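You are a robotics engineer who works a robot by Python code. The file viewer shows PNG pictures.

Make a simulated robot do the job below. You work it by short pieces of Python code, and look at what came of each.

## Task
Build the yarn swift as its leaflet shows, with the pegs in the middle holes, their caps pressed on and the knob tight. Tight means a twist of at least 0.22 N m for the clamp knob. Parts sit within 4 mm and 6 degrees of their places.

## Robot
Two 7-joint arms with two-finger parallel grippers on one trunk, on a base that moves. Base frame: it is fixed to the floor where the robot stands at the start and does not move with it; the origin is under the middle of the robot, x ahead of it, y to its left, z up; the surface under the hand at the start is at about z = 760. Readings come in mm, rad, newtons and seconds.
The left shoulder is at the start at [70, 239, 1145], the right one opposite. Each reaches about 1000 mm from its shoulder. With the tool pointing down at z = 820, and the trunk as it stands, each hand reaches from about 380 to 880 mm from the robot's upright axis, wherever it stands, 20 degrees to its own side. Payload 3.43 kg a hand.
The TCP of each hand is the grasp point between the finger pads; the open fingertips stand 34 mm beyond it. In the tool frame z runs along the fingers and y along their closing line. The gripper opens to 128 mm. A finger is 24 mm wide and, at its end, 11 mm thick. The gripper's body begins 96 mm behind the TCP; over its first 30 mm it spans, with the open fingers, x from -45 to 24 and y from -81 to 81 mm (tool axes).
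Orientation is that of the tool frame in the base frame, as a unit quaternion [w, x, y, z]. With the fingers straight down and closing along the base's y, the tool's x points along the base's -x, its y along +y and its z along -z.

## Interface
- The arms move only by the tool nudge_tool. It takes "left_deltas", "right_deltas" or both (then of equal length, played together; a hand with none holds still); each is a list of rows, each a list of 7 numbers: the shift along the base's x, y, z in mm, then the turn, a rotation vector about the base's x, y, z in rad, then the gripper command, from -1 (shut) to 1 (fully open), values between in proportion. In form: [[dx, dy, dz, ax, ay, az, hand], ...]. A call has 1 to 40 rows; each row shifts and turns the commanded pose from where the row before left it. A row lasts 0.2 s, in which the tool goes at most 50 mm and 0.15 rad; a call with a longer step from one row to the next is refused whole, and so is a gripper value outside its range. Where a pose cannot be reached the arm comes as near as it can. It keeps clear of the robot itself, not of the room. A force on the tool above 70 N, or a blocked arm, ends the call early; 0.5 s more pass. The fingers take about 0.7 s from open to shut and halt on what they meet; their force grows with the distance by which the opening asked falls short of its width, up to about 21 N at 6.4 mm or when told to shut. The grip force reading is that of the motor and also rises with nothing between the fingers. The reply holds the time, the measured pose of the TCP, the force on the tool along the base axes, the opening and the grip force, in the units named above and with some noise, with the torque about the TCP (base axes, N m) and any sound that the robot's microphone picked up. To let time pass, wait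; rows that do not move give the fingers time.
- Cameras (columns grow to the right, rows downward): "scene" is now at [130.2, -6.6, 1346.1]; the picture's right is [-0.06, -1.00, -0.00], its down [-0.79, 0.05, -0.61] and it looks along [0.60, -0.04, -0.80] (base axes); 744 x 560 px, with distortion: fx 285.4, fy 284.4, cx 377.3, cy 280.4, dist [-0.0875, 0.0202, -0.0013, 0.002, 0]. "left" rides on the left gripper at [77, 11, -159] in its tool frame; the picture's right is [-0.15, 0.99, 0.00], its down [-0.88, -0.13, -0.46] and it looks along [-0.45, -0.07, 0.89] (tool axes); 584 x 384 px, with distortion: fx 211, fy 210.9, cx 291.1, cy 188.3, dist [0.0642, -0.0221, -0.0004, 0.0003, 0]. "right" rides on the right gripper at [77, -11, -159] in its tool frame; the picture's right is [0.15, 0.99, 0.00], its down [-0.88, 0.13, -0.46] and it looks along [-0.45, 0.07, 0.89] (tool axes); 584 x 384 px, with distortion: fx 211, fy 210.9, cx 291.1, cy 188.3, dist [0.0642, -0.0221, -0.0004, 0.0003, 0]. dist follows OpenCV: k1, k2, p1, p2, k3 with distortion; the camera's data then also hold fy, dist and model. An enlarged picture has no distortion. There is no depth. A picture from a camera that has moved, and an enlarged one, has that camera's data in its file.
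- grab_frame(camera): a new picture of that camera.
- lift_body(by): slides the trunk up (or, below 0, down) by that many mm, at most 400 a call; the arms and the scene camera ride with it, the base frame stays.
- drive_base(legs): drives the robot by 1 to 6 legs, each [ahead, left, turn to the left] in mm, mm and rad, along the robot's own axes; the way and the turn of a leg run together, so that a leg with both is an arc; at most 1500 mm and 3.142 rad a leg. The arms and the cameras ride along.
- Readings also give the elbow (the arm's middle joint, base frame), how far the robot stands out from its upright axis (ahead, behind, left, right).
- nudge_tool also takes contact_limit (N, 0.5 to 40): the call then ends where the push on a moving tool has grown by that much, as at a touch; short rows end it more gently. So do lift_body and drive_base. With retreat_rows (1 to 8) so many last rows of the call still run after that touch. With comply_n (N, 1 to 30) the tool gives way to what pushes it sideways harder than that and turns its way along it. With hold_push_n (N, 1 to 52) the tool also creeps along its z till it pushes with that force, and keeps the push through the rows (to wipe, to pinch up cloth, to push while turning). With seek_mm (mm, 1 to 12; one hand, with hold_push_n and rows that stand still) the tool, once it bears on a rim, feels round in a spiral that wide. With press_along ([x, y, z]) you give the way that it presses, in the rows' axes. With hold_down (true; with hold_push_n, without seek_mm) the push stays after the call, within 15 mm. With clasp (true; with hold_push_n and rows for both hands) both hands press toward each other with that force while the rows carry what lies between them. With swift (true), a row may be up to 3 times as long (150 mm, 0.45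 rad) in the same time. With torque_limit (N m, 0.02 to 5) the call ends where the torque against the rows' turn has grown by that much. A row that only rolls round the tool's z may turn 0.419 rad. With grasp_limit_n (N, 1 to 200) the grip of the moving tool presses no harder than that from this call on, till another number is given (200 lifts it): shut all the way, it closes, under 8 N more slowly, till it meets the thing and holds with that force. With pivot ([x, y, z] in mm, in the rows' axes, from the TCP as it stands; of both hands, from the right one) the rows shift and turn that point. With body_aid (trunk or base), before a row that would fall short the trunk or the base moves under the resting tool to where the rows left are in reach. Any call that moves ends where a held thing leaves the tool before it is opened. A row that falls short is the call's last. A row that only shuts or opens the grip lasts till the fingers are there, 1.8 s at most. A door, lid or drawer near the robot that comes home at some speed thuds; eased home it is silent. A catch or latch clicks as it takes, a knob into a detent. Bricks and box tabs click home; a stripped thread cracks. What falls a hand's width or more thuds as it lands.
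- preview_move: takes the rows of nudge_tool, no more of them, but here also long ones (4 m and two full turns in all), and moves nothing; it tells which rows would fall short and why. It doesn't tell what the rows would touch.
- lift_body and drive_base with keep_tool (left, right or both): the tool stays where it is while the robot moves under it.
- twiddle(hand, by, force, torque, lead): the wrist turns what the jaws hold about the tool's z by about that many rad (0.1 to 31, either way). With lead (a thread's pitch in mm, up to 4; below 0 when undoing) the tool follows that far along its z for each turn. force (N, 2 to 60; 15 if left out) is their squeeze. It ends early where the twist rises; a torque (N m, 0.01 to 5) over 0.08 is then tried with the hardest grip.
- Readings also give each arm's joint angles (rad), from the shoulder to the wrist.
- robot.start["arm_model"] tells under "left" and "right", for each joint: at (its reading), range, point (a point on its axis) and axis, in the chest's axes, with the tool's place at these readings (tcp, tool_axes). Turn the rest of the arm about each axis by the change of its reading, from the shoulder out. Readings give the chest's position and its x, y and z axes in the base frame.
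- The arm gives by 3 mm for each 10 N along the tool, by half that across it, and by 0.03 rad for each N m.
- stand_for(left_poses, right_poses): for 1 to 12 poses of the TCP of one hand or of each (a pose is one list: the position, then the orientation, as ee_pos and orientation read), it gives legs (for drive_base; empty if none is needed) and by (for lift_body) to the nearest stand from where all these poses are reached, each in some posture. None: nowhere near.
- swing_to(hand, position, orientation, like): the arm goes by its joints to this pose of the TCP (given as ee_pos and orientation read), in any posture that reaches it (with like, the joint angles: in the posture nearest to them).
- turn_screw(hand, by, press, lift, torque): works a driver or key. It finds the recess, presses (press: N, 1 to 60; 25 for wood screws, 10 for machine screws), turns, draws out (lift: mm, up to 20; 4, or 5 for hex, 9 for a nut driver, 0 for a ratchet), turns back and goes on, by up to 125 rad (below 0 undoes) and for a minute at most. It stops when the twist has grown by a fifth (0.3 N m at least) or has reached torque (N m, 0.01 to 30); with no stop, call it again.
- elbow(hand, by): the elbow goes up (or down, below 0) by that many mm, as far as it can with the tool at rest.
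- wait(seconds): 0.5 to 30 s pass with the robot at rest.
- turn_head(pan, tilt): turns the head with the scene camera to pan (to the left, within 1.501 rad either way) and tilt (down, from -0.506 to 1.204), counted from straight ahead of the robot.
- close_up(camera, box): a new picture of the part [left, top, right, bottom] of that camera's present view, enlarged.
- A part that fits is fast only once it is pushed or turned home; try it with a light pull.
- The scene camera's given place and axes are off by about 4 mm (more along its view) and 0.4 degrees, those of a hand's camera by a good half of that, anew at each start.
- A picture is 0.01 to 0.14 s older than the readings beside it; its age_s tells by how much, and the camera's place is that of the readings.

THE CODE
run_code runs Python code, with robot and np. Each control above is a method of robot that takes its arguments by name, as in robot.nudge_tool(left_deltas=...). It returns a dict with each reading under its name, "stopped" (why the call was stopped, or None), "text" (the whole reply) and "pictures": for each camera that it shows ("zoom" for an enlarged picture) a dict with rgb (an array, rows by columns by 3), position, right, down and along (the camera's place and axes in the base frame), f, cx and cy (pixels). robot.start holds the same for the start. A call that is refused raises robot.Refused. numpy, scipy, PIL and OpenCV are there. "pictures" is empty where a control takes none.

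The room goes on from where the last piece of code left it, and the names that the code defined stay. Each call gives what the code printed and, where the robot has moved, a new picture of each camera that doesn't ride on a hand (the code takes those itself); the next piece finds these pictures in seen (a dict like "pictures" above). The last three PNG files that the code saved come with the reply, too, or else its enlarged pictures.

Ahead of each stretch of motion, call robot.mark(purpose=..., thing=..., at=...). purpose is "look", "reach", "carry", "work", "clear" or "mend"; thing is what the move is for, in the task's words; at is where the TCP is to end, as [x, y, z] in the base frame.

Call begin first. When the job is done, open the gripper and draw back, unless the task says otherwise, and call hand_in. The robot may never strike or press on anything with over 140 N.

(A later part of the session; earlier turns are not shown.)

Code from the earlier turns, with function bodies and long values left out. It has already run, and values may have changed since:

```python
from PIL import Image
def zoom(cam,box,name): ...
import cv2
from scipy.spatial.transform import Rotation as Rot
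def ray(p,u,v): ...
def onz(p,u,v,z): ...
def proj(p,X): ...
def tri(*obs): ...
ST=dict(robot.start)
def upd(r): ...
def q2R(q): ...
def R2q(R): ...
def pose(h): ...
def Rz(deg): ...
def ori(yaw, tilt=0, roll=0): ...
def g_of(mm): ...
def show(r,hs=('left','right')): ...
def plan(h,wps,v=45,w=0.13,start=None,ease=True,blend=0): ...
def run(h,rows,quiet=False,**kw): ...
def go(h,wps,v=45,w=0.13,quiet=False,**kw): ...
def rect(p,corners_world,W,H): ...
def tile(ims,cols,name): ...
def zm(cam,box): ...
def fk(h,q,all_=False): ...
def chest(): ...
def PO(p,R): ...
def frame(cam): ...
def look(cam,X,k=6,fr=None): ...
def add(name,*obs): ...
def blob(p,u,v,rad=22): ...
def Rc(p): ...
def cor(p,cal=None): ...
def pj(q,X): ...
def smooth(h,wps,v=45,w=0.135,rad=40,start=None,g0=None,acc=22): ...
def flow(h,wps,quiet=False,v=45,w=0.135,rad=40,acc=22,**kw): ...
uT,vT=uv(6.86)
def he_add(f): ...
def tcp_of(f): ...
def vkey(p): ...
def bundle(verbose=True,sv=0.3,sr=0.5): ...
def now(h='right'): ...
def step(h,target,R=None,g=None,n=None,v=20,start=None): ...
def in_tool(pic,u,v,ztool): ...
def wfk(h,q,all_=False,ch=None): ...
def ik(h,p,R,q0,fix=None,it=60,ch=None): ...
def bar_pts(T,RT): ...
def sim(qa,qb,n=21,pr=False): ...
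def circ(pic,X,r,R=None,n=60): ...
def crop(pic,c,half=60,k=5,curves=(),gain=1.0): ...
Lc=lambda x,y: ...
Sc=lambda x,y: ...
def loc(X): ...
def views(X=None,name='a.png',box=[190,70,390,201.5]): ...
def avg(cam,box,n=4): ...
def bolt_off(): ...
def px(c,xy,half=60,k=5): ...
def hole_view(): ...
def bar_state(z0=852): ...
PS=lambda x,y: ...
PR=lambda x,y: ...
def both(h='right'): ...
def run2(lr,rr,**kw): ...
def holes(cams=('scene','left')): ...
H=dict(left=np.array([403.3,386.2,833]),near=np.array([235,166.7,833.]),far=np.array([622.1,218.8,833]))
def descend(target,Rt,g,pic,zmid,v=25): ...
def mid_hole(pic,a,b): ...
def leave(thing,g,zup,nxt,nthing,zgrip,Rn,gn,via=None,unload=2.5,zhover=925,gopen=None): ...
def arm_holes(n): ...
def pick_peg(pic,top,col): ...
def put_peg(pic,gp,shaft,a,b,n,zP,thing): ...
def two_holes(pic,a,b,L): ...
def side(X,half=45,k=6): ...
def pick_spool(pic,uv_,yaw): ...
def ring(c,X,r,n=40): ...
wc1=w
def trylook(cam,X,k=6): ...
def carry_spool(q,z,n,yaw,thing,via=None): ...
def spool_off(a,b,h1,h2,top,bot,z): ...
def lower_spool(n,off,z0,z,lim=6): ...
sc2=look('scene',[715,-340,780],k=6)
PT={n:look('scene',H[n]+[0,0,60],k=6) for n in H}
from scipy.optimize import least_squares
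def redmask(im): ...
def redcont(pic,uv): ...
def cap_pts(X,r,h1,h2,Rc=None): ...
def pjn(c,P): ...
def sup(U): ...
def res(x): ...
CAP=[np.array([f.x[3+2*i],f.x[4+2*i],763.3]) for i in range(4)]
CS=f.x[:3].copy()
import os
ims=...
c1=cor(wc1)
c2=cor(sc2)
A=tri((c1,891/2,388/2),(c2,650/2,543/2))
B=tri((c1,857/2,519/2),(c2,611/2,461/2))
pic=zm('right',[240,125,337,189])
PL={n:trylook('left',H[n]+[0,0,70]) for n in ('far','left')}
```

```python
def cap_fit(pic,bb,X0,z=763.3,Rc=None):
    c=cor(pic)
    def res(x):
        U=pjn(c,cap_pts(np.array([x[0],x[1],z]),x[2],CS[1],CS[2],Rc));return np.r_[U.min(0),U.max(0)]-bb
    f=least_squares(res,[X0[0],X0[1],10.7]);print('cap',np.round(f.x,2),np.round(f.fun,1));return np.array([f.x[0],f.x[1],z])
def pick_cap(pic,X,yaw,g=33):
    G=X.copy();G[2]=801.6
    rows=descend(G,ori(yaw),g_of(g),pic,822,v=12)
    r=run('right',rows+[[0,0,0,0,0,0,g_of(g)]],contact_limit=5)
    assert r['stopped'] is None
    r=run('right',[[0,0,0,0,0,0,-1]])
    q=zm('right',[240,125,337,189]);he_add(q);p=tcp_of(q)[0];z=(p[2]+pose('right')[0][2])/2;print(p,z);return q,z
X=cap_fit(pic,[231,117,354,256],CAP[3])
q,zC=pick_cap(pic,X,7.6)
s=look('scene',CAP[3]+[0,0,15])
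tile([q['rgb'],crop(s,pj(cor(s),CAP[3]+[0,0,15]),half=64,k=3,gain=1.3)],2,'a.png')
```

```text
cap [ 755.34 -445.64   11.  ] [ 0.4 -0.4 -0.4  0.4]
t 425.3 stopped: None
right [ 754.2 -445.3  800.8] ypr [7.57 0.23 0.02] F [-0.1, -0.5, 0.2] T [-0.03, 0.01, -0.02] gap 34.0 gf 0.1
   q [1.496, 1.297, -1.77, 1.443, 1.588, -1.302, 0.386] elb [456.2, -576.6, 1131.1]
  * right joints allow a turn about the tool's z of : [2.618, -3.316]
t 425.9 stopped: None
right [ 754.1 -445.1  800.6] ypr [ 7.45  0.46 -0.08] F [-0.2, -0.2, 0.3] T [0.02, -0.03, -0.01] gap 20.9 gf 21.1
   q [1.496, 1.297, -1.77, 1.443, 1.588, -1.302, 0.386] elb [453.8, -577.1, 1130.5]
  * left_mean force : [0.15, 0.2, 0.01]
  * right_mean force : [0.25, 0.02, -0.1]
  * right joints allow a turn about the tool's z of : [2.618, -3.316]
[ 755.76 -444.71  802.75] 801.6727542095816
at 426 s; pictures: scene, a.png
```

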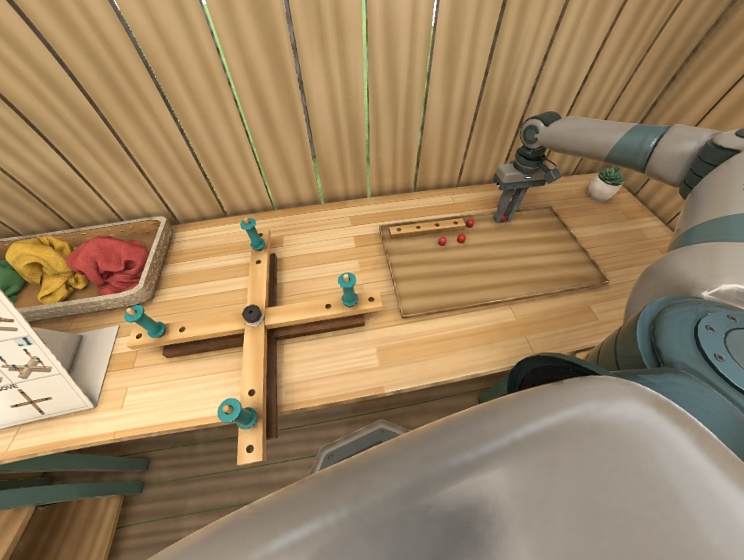

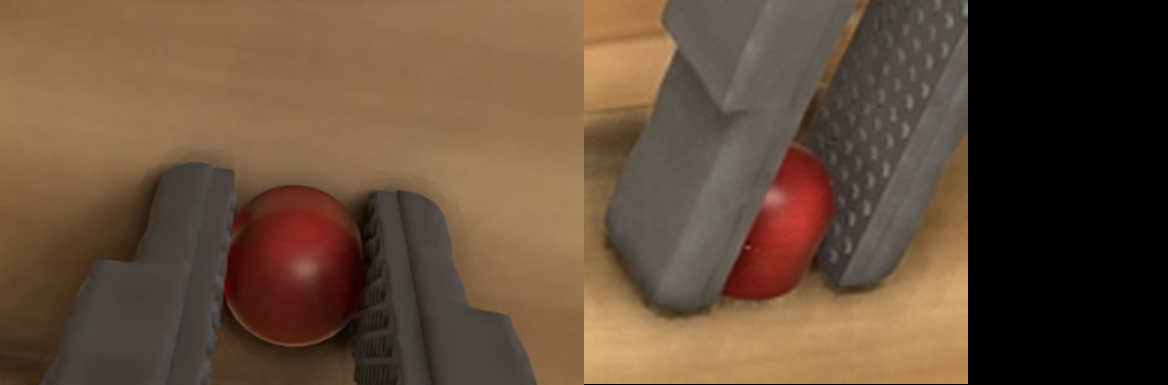

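```python
def carry_cap(q,z,n,yaw,via=None,hov=36):
    p,R=tcp_of(q);Rt=ori(yaw);T=H[n].copy();T[2]=927.5+(z-763.3)+hov
    robot.mark(purpose='carry',thing='cap',at=[T[0],T[1],927.5+(z-763.3)])
    d=T-p;d[2]=0;D=np.linalg.norm(d);d/=D
    r=flow('right',[(p+[0,0,60],None,-1),([*(p+d*min(200,D-150))[:2],1005],Rt,-1)]+(via or [])+[([*(T-d*40)[:2],1014],Rt,-1),(T,Rt,-1)],rad=25,v=48,acc=14)
    return cap_views(n,q)
def cap_views(n,q):
    b=zm('right',[240,125,337,189]);he_add(b);a=zm('right',[230,95,346,171]);s=trylook('scene',H[n]+[0,0,110]);l=trylook('left',H[n]+[0,0,110]) if n in('left','far') else None
    tile([b['rgb'],a['rgb'],q['rgb']]+([l['rgb']] if l else []),2,'a.png');Image.fromarray(s['rgb']).save('b.png');print(tcp_of(b)[0]);return a,b,s,l
a,b,s,l=carry_cap(q,zC,'right',7.6)
```

```text
t 430.7 stopped: None
right [ 456.9   -1.3 1003.1] ypr [ 7.45 -0.48  0.31] F [0.3, -0.4, -0.5] T [0.02, -0.01, 0.01] gap 20.9 gf 20.4
   q [1.883, 0.574, -1.628, 2.288, 1.831, -1.482, 1.936] elb [582.0, -314.0, 1258.0]
  * right joints allow a turn about the tool's z of : [1.571, -4.887]
[ 456.39   -1.52 1003.24]
at 431 s; pictures: scene, a.png, b.png
```

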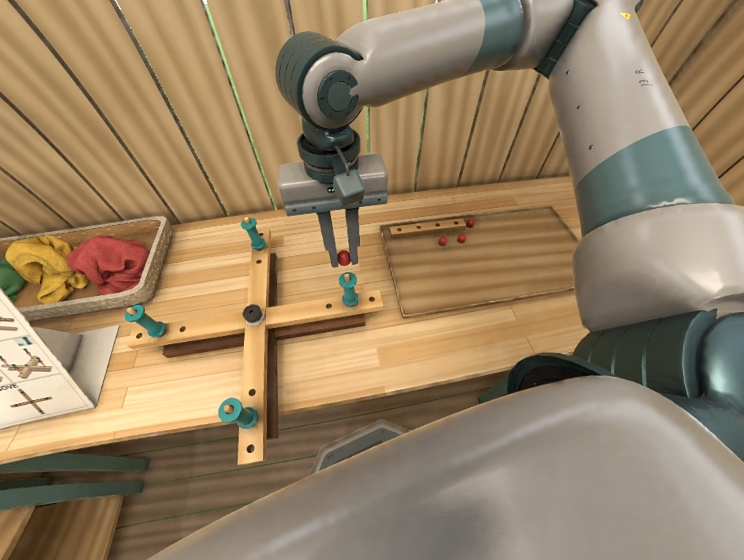

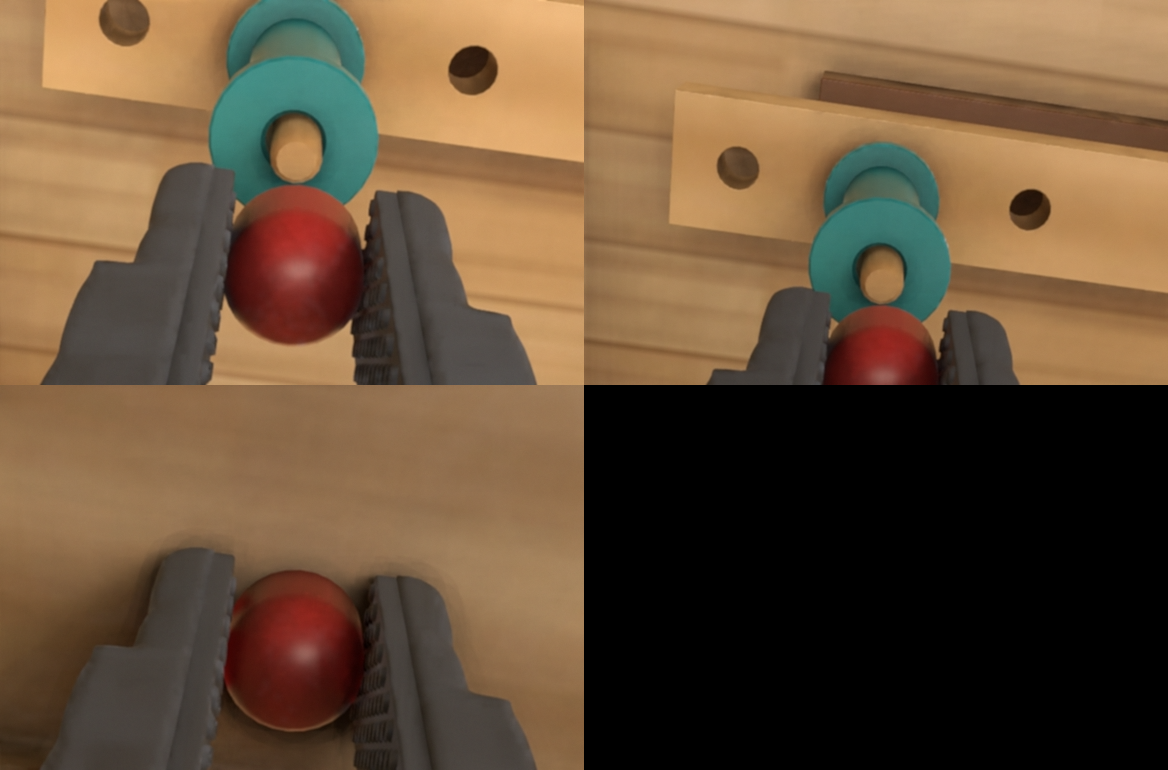

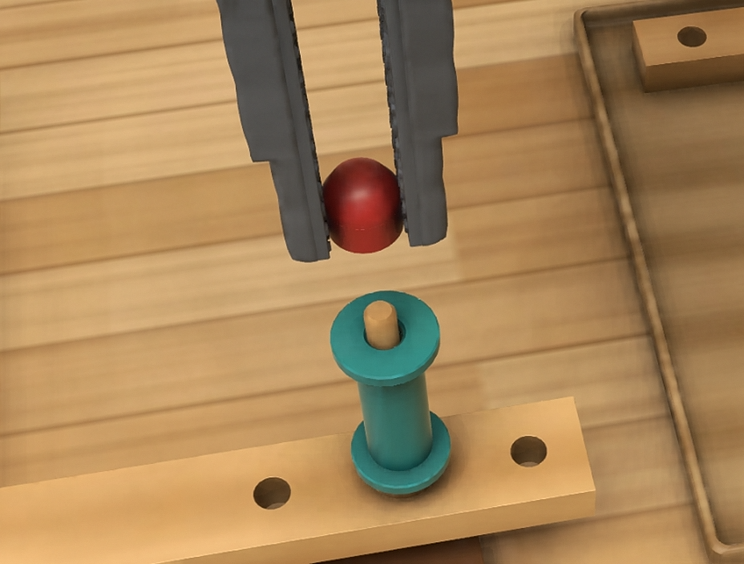

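```python
tile([crop(b,(296,160),half=45,k=7,gain=1.0),crop(s,(380,312),half=45,k=7)],2,'a.png')
def cap_tool(pic,bb,z):
    c=cor(pic);p,R=tcp_of(pic);Rc=R*Rot.from_euler('x',np.pi)
    def res(x):
        U=pjn(c,cap_pts(p+R.apply([x[0],x[1],z-763.3]),x[2],CS[1],CS[2],Rc));return np.r_[U.min(0),U.max(0)]-bb
    f=least_squares(res,[0,0,11]);print('cap in tool',np.round(f.x,2),np.round(f.fun,1));return np.array([f.x[0],f.x[1],z-763.3])
ct=cap_tool(b,[225,185,365,345],zC);p,R=tcp_of(b);Cb=p+R.apply(ct);print(Cb)
print(tri((cor(b),296,160),(cor(s),380,311)),onz(cor(b),296,160,927.5),onz(cor(s),380,311,927.5))
print(cap_fit(s,[322,157,404,253],Cb,z=Cb[2]))
```

```text
cap in tool [-0.82 -0.21 10.83] [ 0.5 -0.5 -0.5  0.5]
[457.46  -1.42 964.88]
(array([454.52,  -2.31, 927.85]), [0.16, 0.16]) [454.63  -2.44 927.5 ] [454.79  -2.12 927.5 ]
cap [458.6   -1.27  10.94] [ 0.1 -0.1 -0.1  0.1]
[458.6   -1.27 964.88]
at 431 s; pictures: a.png
```

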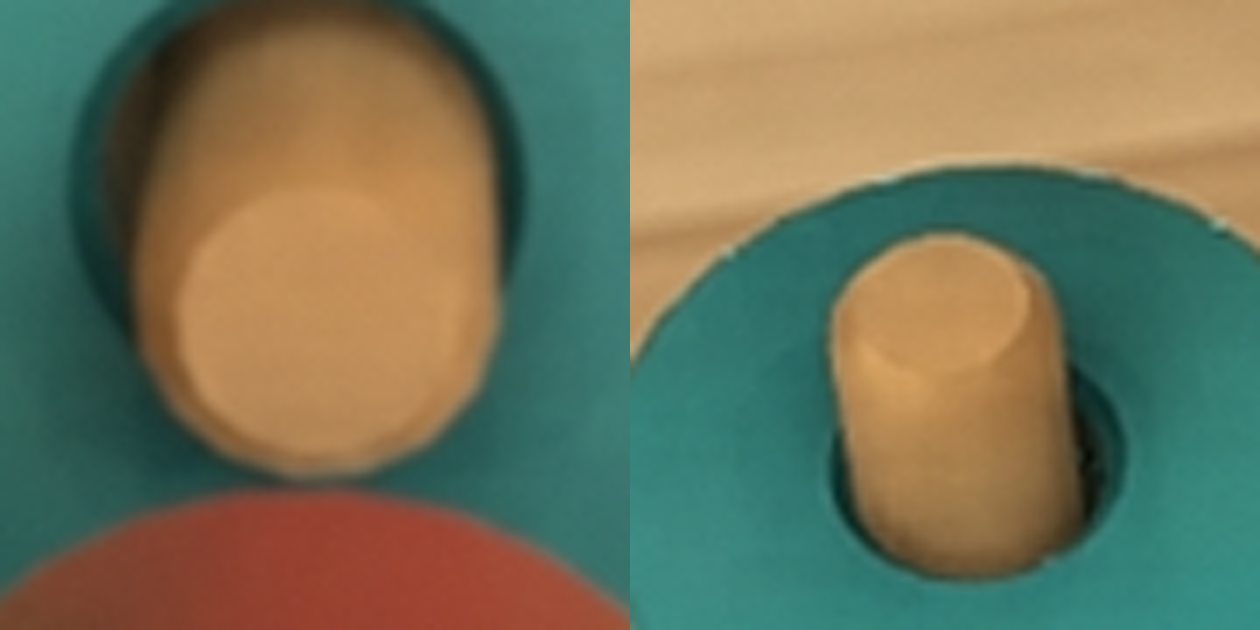

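```python
robot.mark(purpose='carry',thing='cap',at=[453.6,-2.3,956])
rows=[[-1.5,-0.5,-4,0,0,0,-1],[-1.4,-0.4,-5,0,0,0,-1]]+[[0,0,-5,0,0,0,-1]]*4+[[0,0,-3,0,0,0,-1]]*2+[[0,0,-1.5,0,0,0,-1]]*9
print(np.sum(rows,0))
r=run('right',rows,contact_limit=6);print(r['text'][-600:])
a,b,s,l=cap_views('right',q)
```

```text
[ -2.9  -0.9 -48.5   0.    0.    0.  -17. ]
t 434.5 stopped: None
right [451.6  -2.8 955.1] ypr [ 7.45 -0.48  0.31] F [0.3, 0.4, 3.1] T [-0.01, -0.01, 0.03] gap 20.9 gf 21.0
   q [1.803, 0.567, -1.684, 2.328, 1.71, -1.445, 1.981] elb [590.7, -311.1, 1227.8]
  * right joints allow a turn about the tool's z of : [1.047, -4.887]
  * heard : snap
3]
right_contact_force: [0.3, 0.4, 3.1]
right_ft_torque: [-0.01, -0.01, 0.03]
right_finger_gap: 20.9
right_gripper_force: 21.0
right_joint angles: [1.803, 0.567, -1.684, 2.328, 1.71, -1.445, 1.981]
right_elbow: [590.7, -311.1, 1227.8]
right joints allow a turn about the tool's z of: [1.047, -4.887]
trunk travel left (down, up): [-625.0, 315.0]
robot x, y, heading: [19.1, -59.6, 0.372]
stands out: [516.0, 299.0, 727.0, 511.0]
chest position: [24.7, -54.8, 1145.9]
chest axes: [[0.9322, 0.3618, -0.003], [-0.3619, 0.9322, -0.0014], [0.0023, 0.0023, 1.0]]
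head pan, tilt: [-0.422, 0.949]
heard: snap
[452.36  -1.71 954.83]
at 435 s; pictures: scene, a.png, b.png
```

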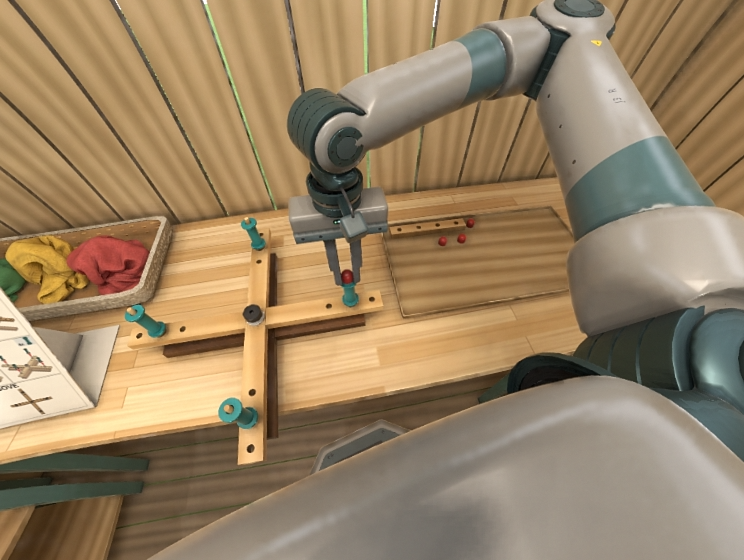

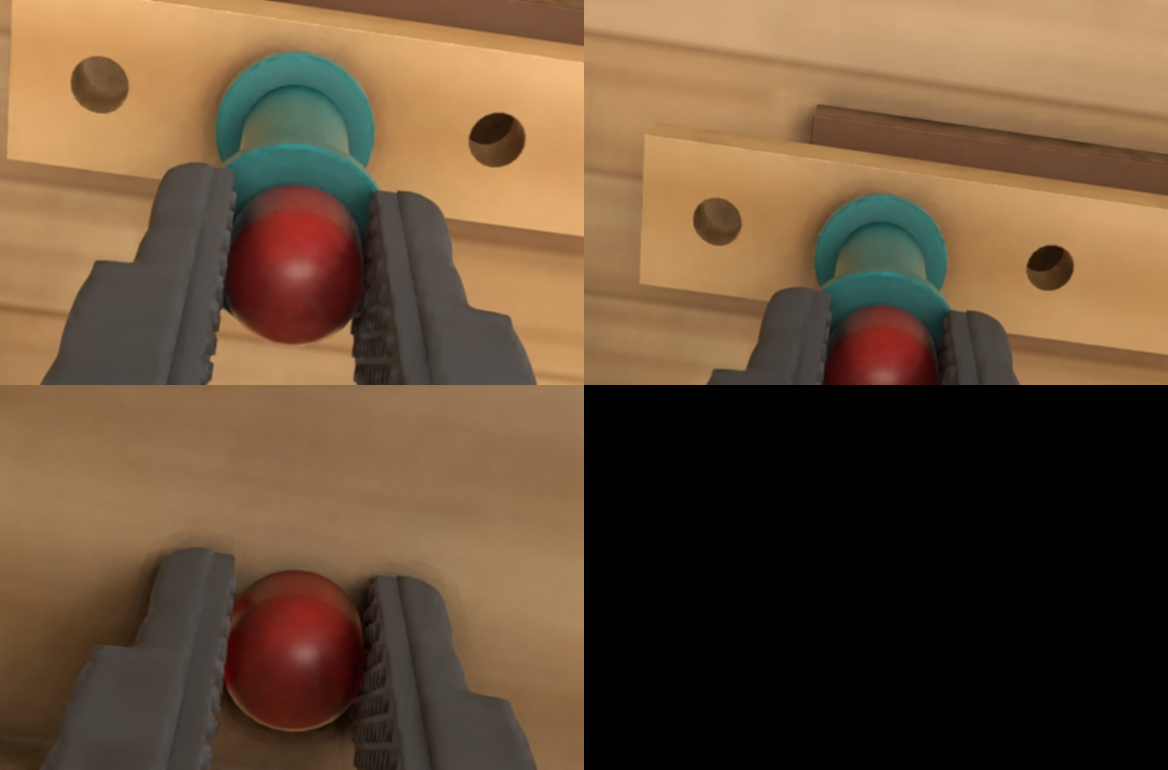

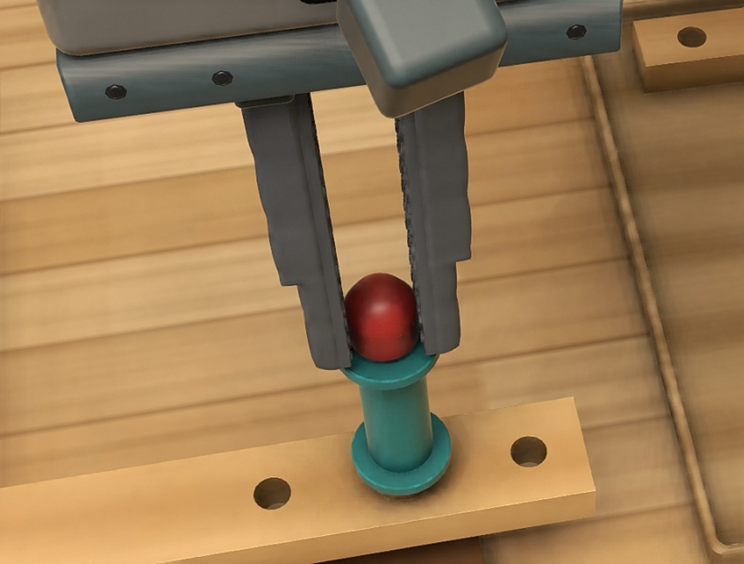

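```python
robot.mark(purpose='work',thing='cap',at=[452.4,-2.3,953.5])
r=run('right',[[0,0,-1,0,0,0,-1]]*2+[[0,0,0,0,0,0,-1]]*2)
s1=look('scene',H['right']+[0,0,60]);b1=zm('right',[240,125,337,189]);print(tcp_of(b1)[0])
tile([b1['rgb'],s1['rgb']],2,'a.png')
```

```text
t 435.4 stopped: None
right [452.1  -2.3 954.5] ypr [ 7.45 -0.47  0.2 ] F [-0.9, -0.1, 6.7] T [-0.05, 0.07, 0.0] gap 20.9 gf 20.6
   q [1.801, 0.567, -1.684, 2.323, 1.71, -1.445, 1.976] elb [592.5, -309.0, 1229.1]
  * left_mean force : [0.16, -0.03, -0.22]
  * right_mean force : [-0.45, -0.19, 7.11]
  * right joints allow a turn about the tool's z of : [1.047, -4.887]
[451.49  -2.28 954.86]
at 435 s; pictures: scene, a.png
```

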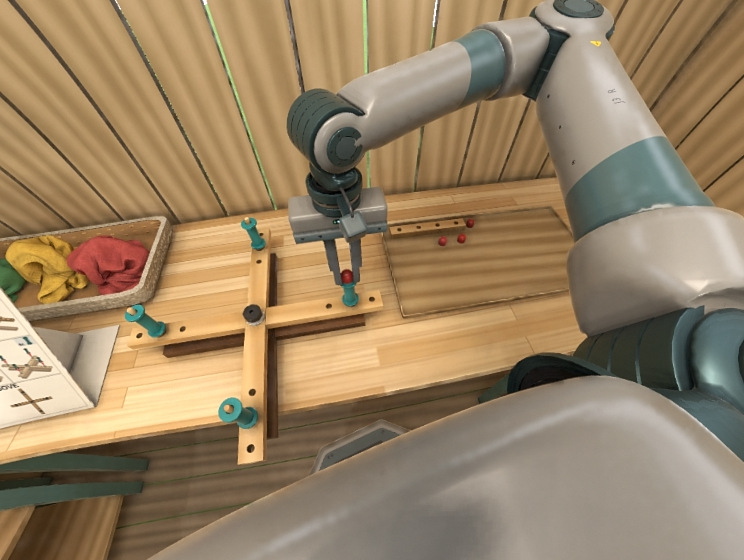

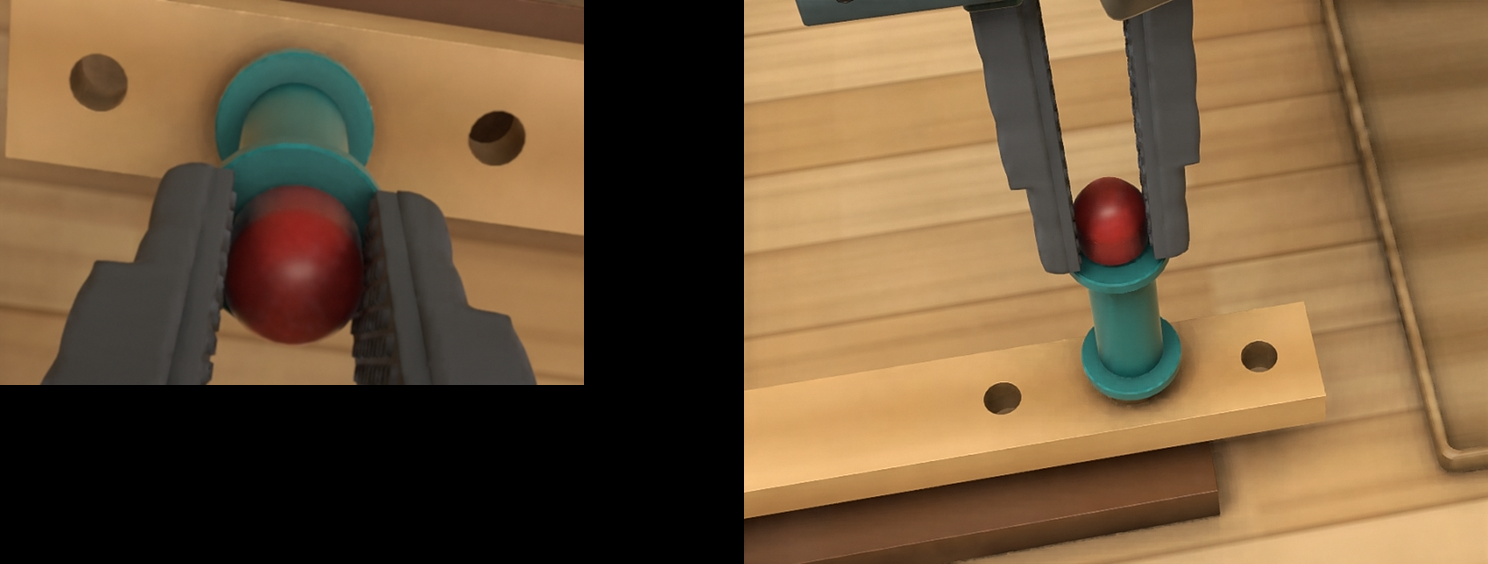

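```python
r=run('right',[[0,0,2.7,0,0,0,-1]]*2+[[0,0,0,0,0,0,-1]]*2)
s2=look('scene',H['right']+[0,0,60]);b2=zm('right',[240,125,337,189]);print(tcp_of(b2)[0])
def tealc(pic):
    im=pic['rgb'].astype(float);m=(im[...,1]>im[...,0]*1.3)&(im[...,1]>35);ys,xs=np.nonzero(m);return np.round([xs.min(),xs.max(),ys.min(),ys.max(),xs.mean(),ys.mean()],1)
print(tealc(s1),tealc(s2),tealc(b1),tealc(b2))
c=pj(cor(s1),H['right']+[0,0,55]);print(pj(cor(s1),H['right']+[0,0,13])-pj(cor(s1),H['right']+[0,0,12]))
tile([crop(s1,c,half=130,k=3),crop(s2,c,half=130,k=3)],2,'a.png')
```

```text
t 436.5 stopped: None
right [452.5  -1.3 957.3] ypr [ 7.45 -0.48  0.31] F [-0.7, -0.2, -0.4] T [0.01, -0.01, -0.01] gap 20.9 gf 21.4
   q [1.805, 0.567, -1.681, 2.325, 1.716, -1.447, 1.979] elb [590.2, -312.9, 1230.9]
  * left_mean force : [0.06, 0.02, 0.15]
  * right_mean force : [-0.14, 0.06, -0.24]
  * right joints allow a turn about the tool's z of : [1.047, -4.887]
[452.86  -2.46 958.15]
[330.  436.  246.  399.  382.6 330.6] [329.  434.  244.  397.  381.1 328.6] [216.  376.   51.  221.  298.5 128.4] [216.  376.   52.  231.  299.  129.4]
[-0.23 -1.53]
at 437 s; pictures: scene, a.png
```

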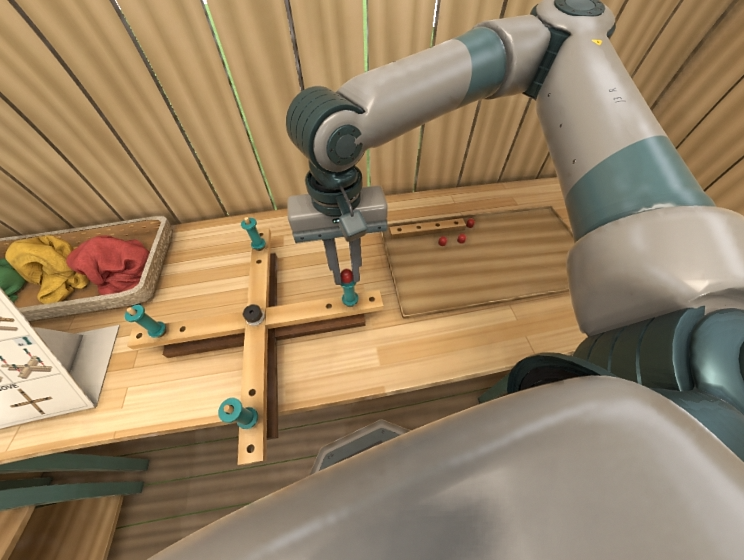

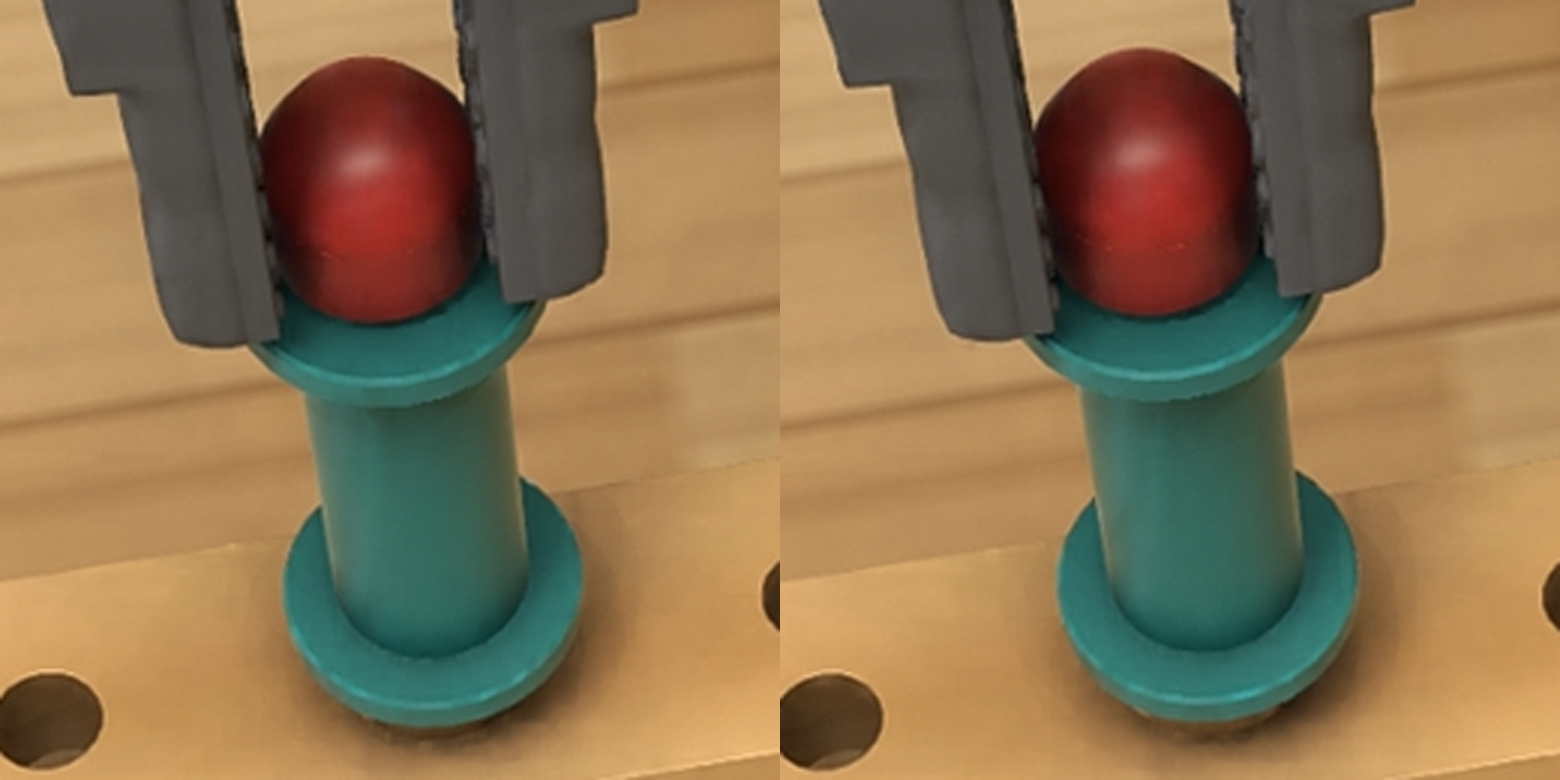

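```python
def leave_cap(down,nxt,Rn,via=None,gn=33):
    p,R=pose('right')
    r=run('right',[[0,0,-down,0,0,0,-1],[0,0,0,0,0,0,-1]],quiet=True);print('down',r['right_contact_force'] if 'right_contact_force' in r else '',pose('right')[0])
    robot.mark(purpose='clear',thing='cap',at=[p[0],p[1],1000])
    r=run('right',[[0,0,0,0,0,0,g_of(33)],[0,0,1,0,0,0,g_of(33)]],quiet=True)
    p,R=pose('right');robot.mark(purpose='reach',thing='cap',at=[nxt[0],nxt[1],801.5])
    d=np.array([nxt[0]-p[0],nxt[1]-p[1],0]);d/=np.linalg.norm(d)
    wps=[([p[0],p[1],1003],R,g_of(33))]+(via or [(p+d*70+[0,0,1000-p[2]],R,g_of(33))])+[([nxt[0]-30*d[0],nxt[1]-30*d[1],885],Rn,g_of(gn)),([nxt[0],nxt[1],838],Rn,g_of(gn))]
    return flow('right',wps,rad=20,v=48,acc=18)
r=leave_cap(2.8,CAP[0],ori(7.6))
pic=zm('right',[240,125,337,189]);he_add(pic);s=look('scene',H['right']+[0,0,60])
print(tcp_of(pic)[0], pj(cor(pic),CAP[0]+[0,0,12]))
tile([pic['rgb'],s['rgb']],2,'a.png')
```

```text
down [-0.1, -0.5, 0.3] [452.1  -2.  956.1]
t 441.7 stopped: None
right [ 672.5 -248.6  838.4] ypr [ 8.02  0.24 -0.1 ] F [-0.8, -0.3, 0.7] T [0.03, 0.01, -0.01] gap 33.1 gf 0.0
   q [1.599, 1.152, -1.803, 1.908, 1.513, -1.374, 0.99] elb [502.3, -535.8, 1141.7]
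  * right joints allow a turn about the tool's z of : [1.92, -3.84]
[ 672.6  -247.84  838.56] [295.6  193.09]
at 442 s; pictures: scene, a.png
```

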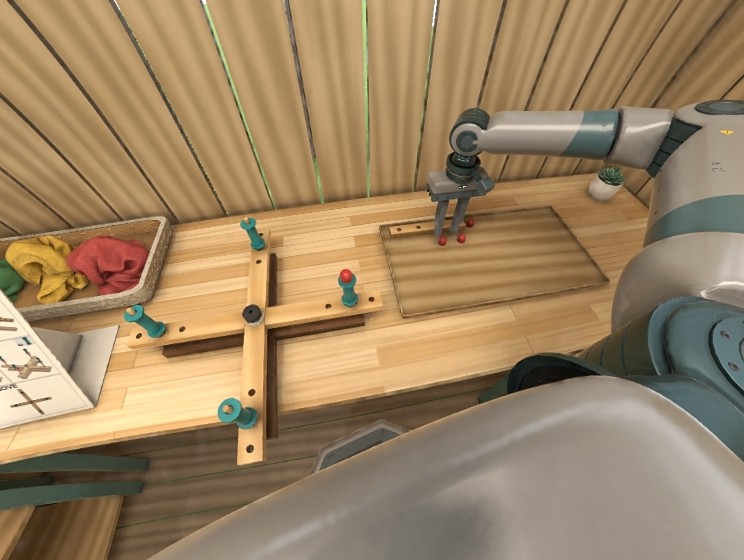

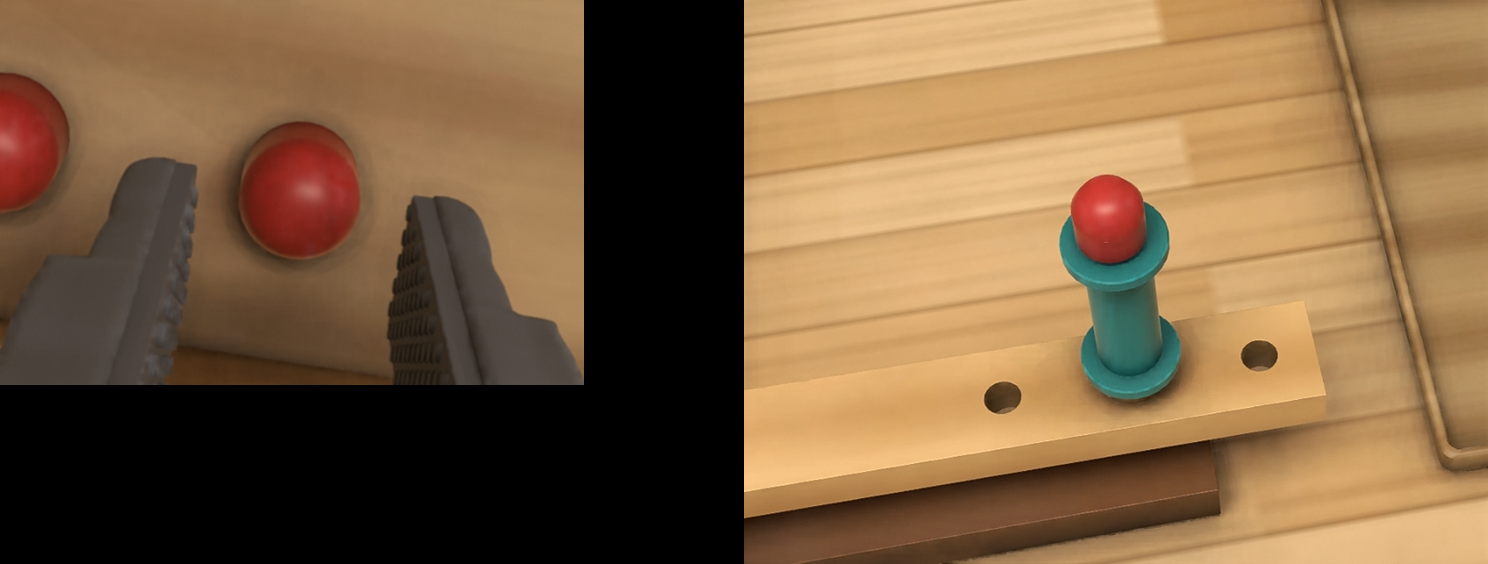

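```python
X=cap_fit(pic,[239,121,361,260],CAP[0])
q,zC=pick_cap(pic,X,7.6)
assert 19<r['right_finger_gap'] if 'right_finger_gap' in r else True
assert 19<ST['right_finger_gap']<23 if 'right_finger_gap' in ST else True
a,b,s,l=carry_cap(q,zC,'left',7.6)
```

```text
cap [ 673.25 -247.53   11.06] [ 0.1 -0.1 -0.1  0.1]
t 443.6 stopped: None
right [ 673.5 -248.1  802.5] ypr [ 7.57 -0.14  0.34] F [0.6, -0.6, -0.3] T [0.02, 0.02, 0.01] gap 33.1 gf 0.0
   q [1.531, 1.141, -1.813, 1.888, 1.463, -1.304, 1.0] elb [502.6, -530.1, 1131.7]
  * right joints allow a turn about the tool's z of : [1.92, -4.014]
t 444.2 stopped: None
right [ 673.1 -249.3  801.9] ypr [ 7.57 -0.02  0.23] F [-0.1, -0.1, -0.4] T [-0.01, -0.05, 0.0] gap 21.0 gf 20.8
   q [1.529, 1.14, -1.813, 1.885, 1.463, -1.304, 1.0] elb [503.5, -532.1, 1131.0]
  * left_mean force : [-0.11, -0.17, 0.31]
  * right_mean force : [-0.35, -0.01, 0.77]
  * right joints allow a turn about the tool's z of : [1.92, -4.014]
[ 674.05 -246.97  802.41] 802.1566602949333
t 449.4 stopped: None
right [ 403.8  386.2 1001.1] ypr [ 7.45 -0.12  0.11] F [-0.2, -0.8, 0.2] T [0.0, -0.04, 0.04] gap 21.0 gf 20.8
   q [1.817, -0.351, -1.616, 1.134, 1.833, -1.546, 1.717] elb [464.9, 49.2, 1240.1]
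  * right joints allow a turn about the tool's z of : [1.396, -4.712]
[ 404.05  387.28 1001.38]
at 449 s; pictures: scene, a.png, b.png
```

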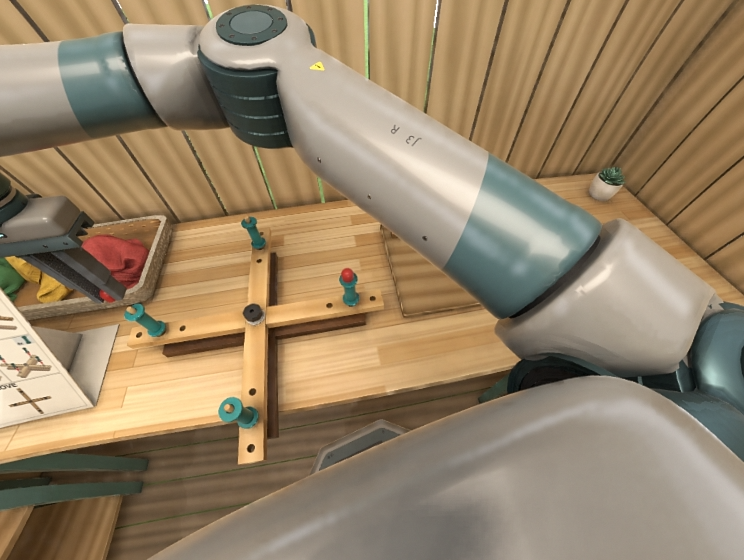

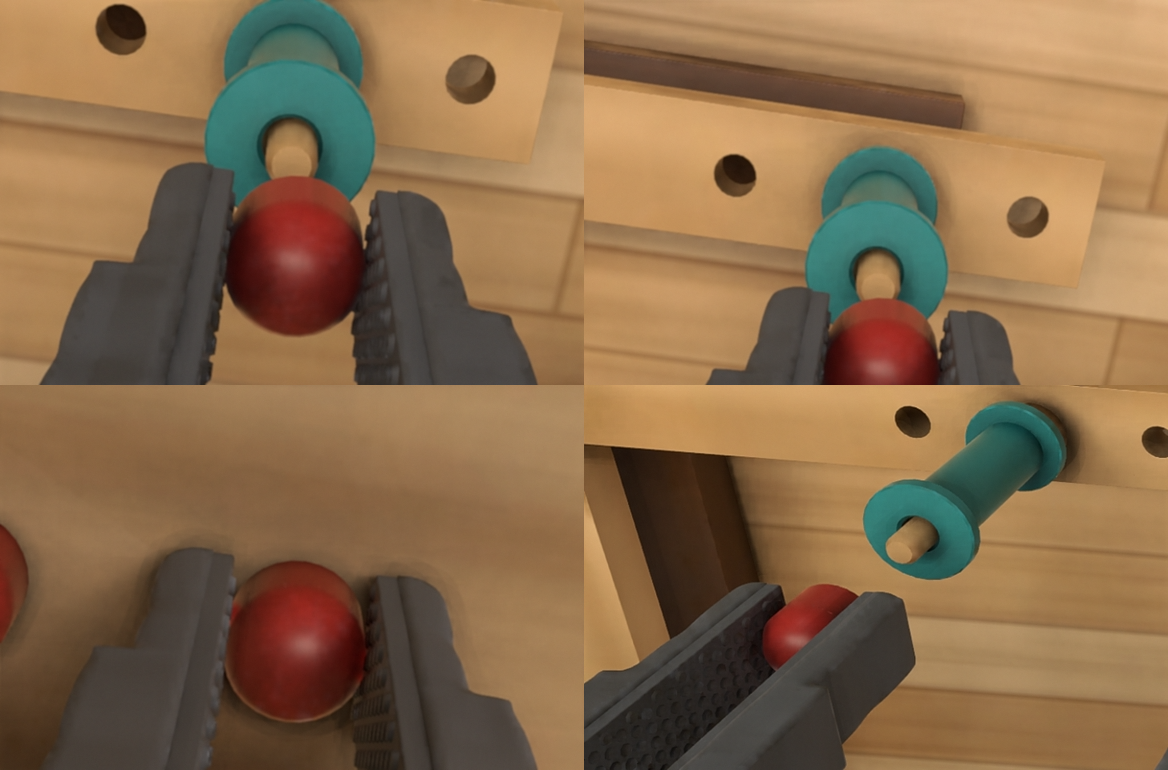

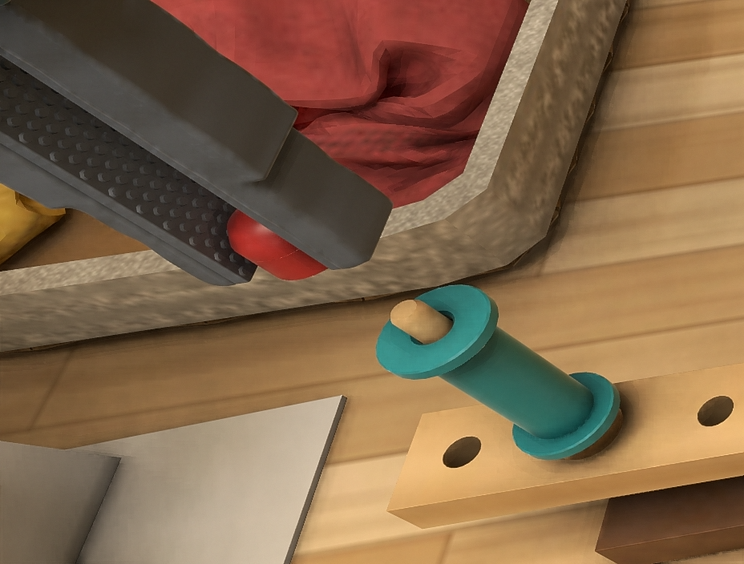

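```python
tile([crop(b,(291,163),half=40,k=6),crop(s,(404,311),half=40,k=6),crop(l,(317,166),half=40,k=6)],3,'a.png')
ct=cap_tool(b,[226,176,365,336],zC);p,R=tcp_of(b);Cb=p+R.apply(ct);print(Cb)
print(tri((cor(b),291,165),(cor(s),404,311),(cor(l),316,167)),onz(cor(b),291,165,927.8))
```

```text
cap in tool [ 0.48 -0.27 10.78] [ 0.2 -0.2 -0.2  0.2]
[403.54 386.99 962.53]
(array([402.54, 385.76, 926.58]), [0.4, 0.33, 0.4]) [402.29 385.29 927.8 ]
at 449 s; pictures: a.png
```

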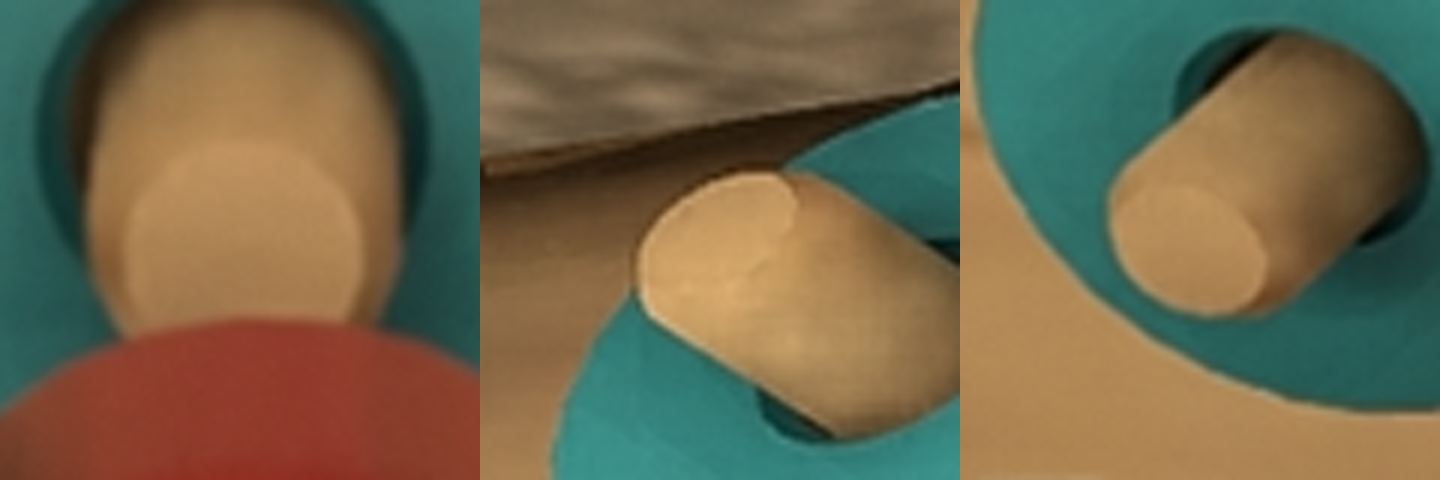

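```python
def press_cap(n,off,zb,q,zpeg=927.6,extra=0):
    p,R=pose('right');D=zb-(zpeg-11.2)+2.3+extra
    robot.mark(purpose='carry',thing='cap',at=[p[0]+off[0],p[1]+off[1],p[2]-D+2])
    free=zb-zpeg-2;k=int(np.ceil((free-12)/5))
    rows=[[off[0]/2,off[1]/2,-4,0,0,0,-1],[off[0]/2,off[1]/2,-5,0,0,0,-1]]+[[0,0,-(free-12)/k,0,0,0,-1]]*k+[[0,0,-3,0,0,0,-1]]
    rest=D-free;rows+=[[0,0,-rest/10,0,0,0,-1]]*10+[[0,0,0,0,0,0,-1]]*2
    r=run('right',rows,contact_limit=9)
    s1=look('scene',H[n]+[0,0,60]);b1=zm('right',[240,125,337,189]);print(tcp_of(b1)[0])
    return r,s1,b1
def pull_cap(n,up,s1,b1):
    p,R=pose('right');robot.mark(purpose='work',thing='cap',at=[p[0],p[1],p[2]+2.5])
    r=run('right',[[0,0,up/2,0,0,0,-1]]*2+[[0,0,0,0,0,0,-1]]*2)
    s2=look('scene',H[n]+[0,0,60]);b2=zm('right',[240,125,337,189]);print(tcp_of(b2)[0])
    print(tealc(s1),tealc(s2),tealc(b1),tealc(b2),'1mm z',pj(cor(s1),H[n]+[0,0,13])-pj(cor(s1),H[n]+[0,0,12]))
    c=pj(cor(s1),H[n]+[0,0,55]);tile([crop(s1,c,half=146,k=2),crop(s2,c,half=146,k=2),b1['rgb'],b2['rgb']],2,'a.png')
    return r,s2,b2
r,s1,b1=press_cap('left',[-1.0,-1.3],Cb[2],q)
if 'snap' in r['text'] and r['stopped'] is None and r['right_contact_force'][2]>3:
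    r,s2,b2=pull_cap('left',2.7+0.38*r['right_contact_force'][2],s1,b1)
else: tile([b1['rgb'],s1['rgb']],2,'a.png')
```

```text
t 453.6 stopped: None
right [402.2 384.6 956. ] ypr [ 7.57 -0.24  0.21] F [0.7, 0.9, 8.0] T [0.09, -0.04, 0.0] gap 21.0 gf 20.3
   q [1.758, -0.346, -1.672, 1.176, 1.791, -1.482, 1.742] elb [468.1, 48.3, 1214.7]
  * left_mean force : [-0.44, 0.22, 0.29]
  * right_mean force : [0.71, 0.65, 6.73]
  * right joints allow a turn about the tool's z of : [1.396, -4.712]
  * heard : snap
[402.31 385.34 955.92]
t 454.5 stopped: None
right [402.7 385.5 958. ] ypr [ 7.57 -0.01  0.11] F [0.1, 0.4, -0.1] T [0.0, -0.09, -0.02] gap 21.0 gf 20.9
   q [1.759, -0.349, -1.669, 1.169, 1.794, -1.489, 1.74] elb [467.6, 47.7, 1211.1]
  * left_mean force : [-0.18, -0.04, 0.07]
  * right_mean force : [-0.07, -0.2, -0.85]
  * right joints allow a turn about the tool's z of : [1.396, -4.712]
[402.54 385.88 957.45]
[271.  511.  238.  384.  412.9 316.7] [265.  509.  230.  382.  408.6 313.7] [217.  383.   43.  223.  299.3 121.4] [217.  383.   42.  228.  299.1 121.3] 1mm z [-1.79 -1.16]
at 455 s; pictures: scene, a.png
```

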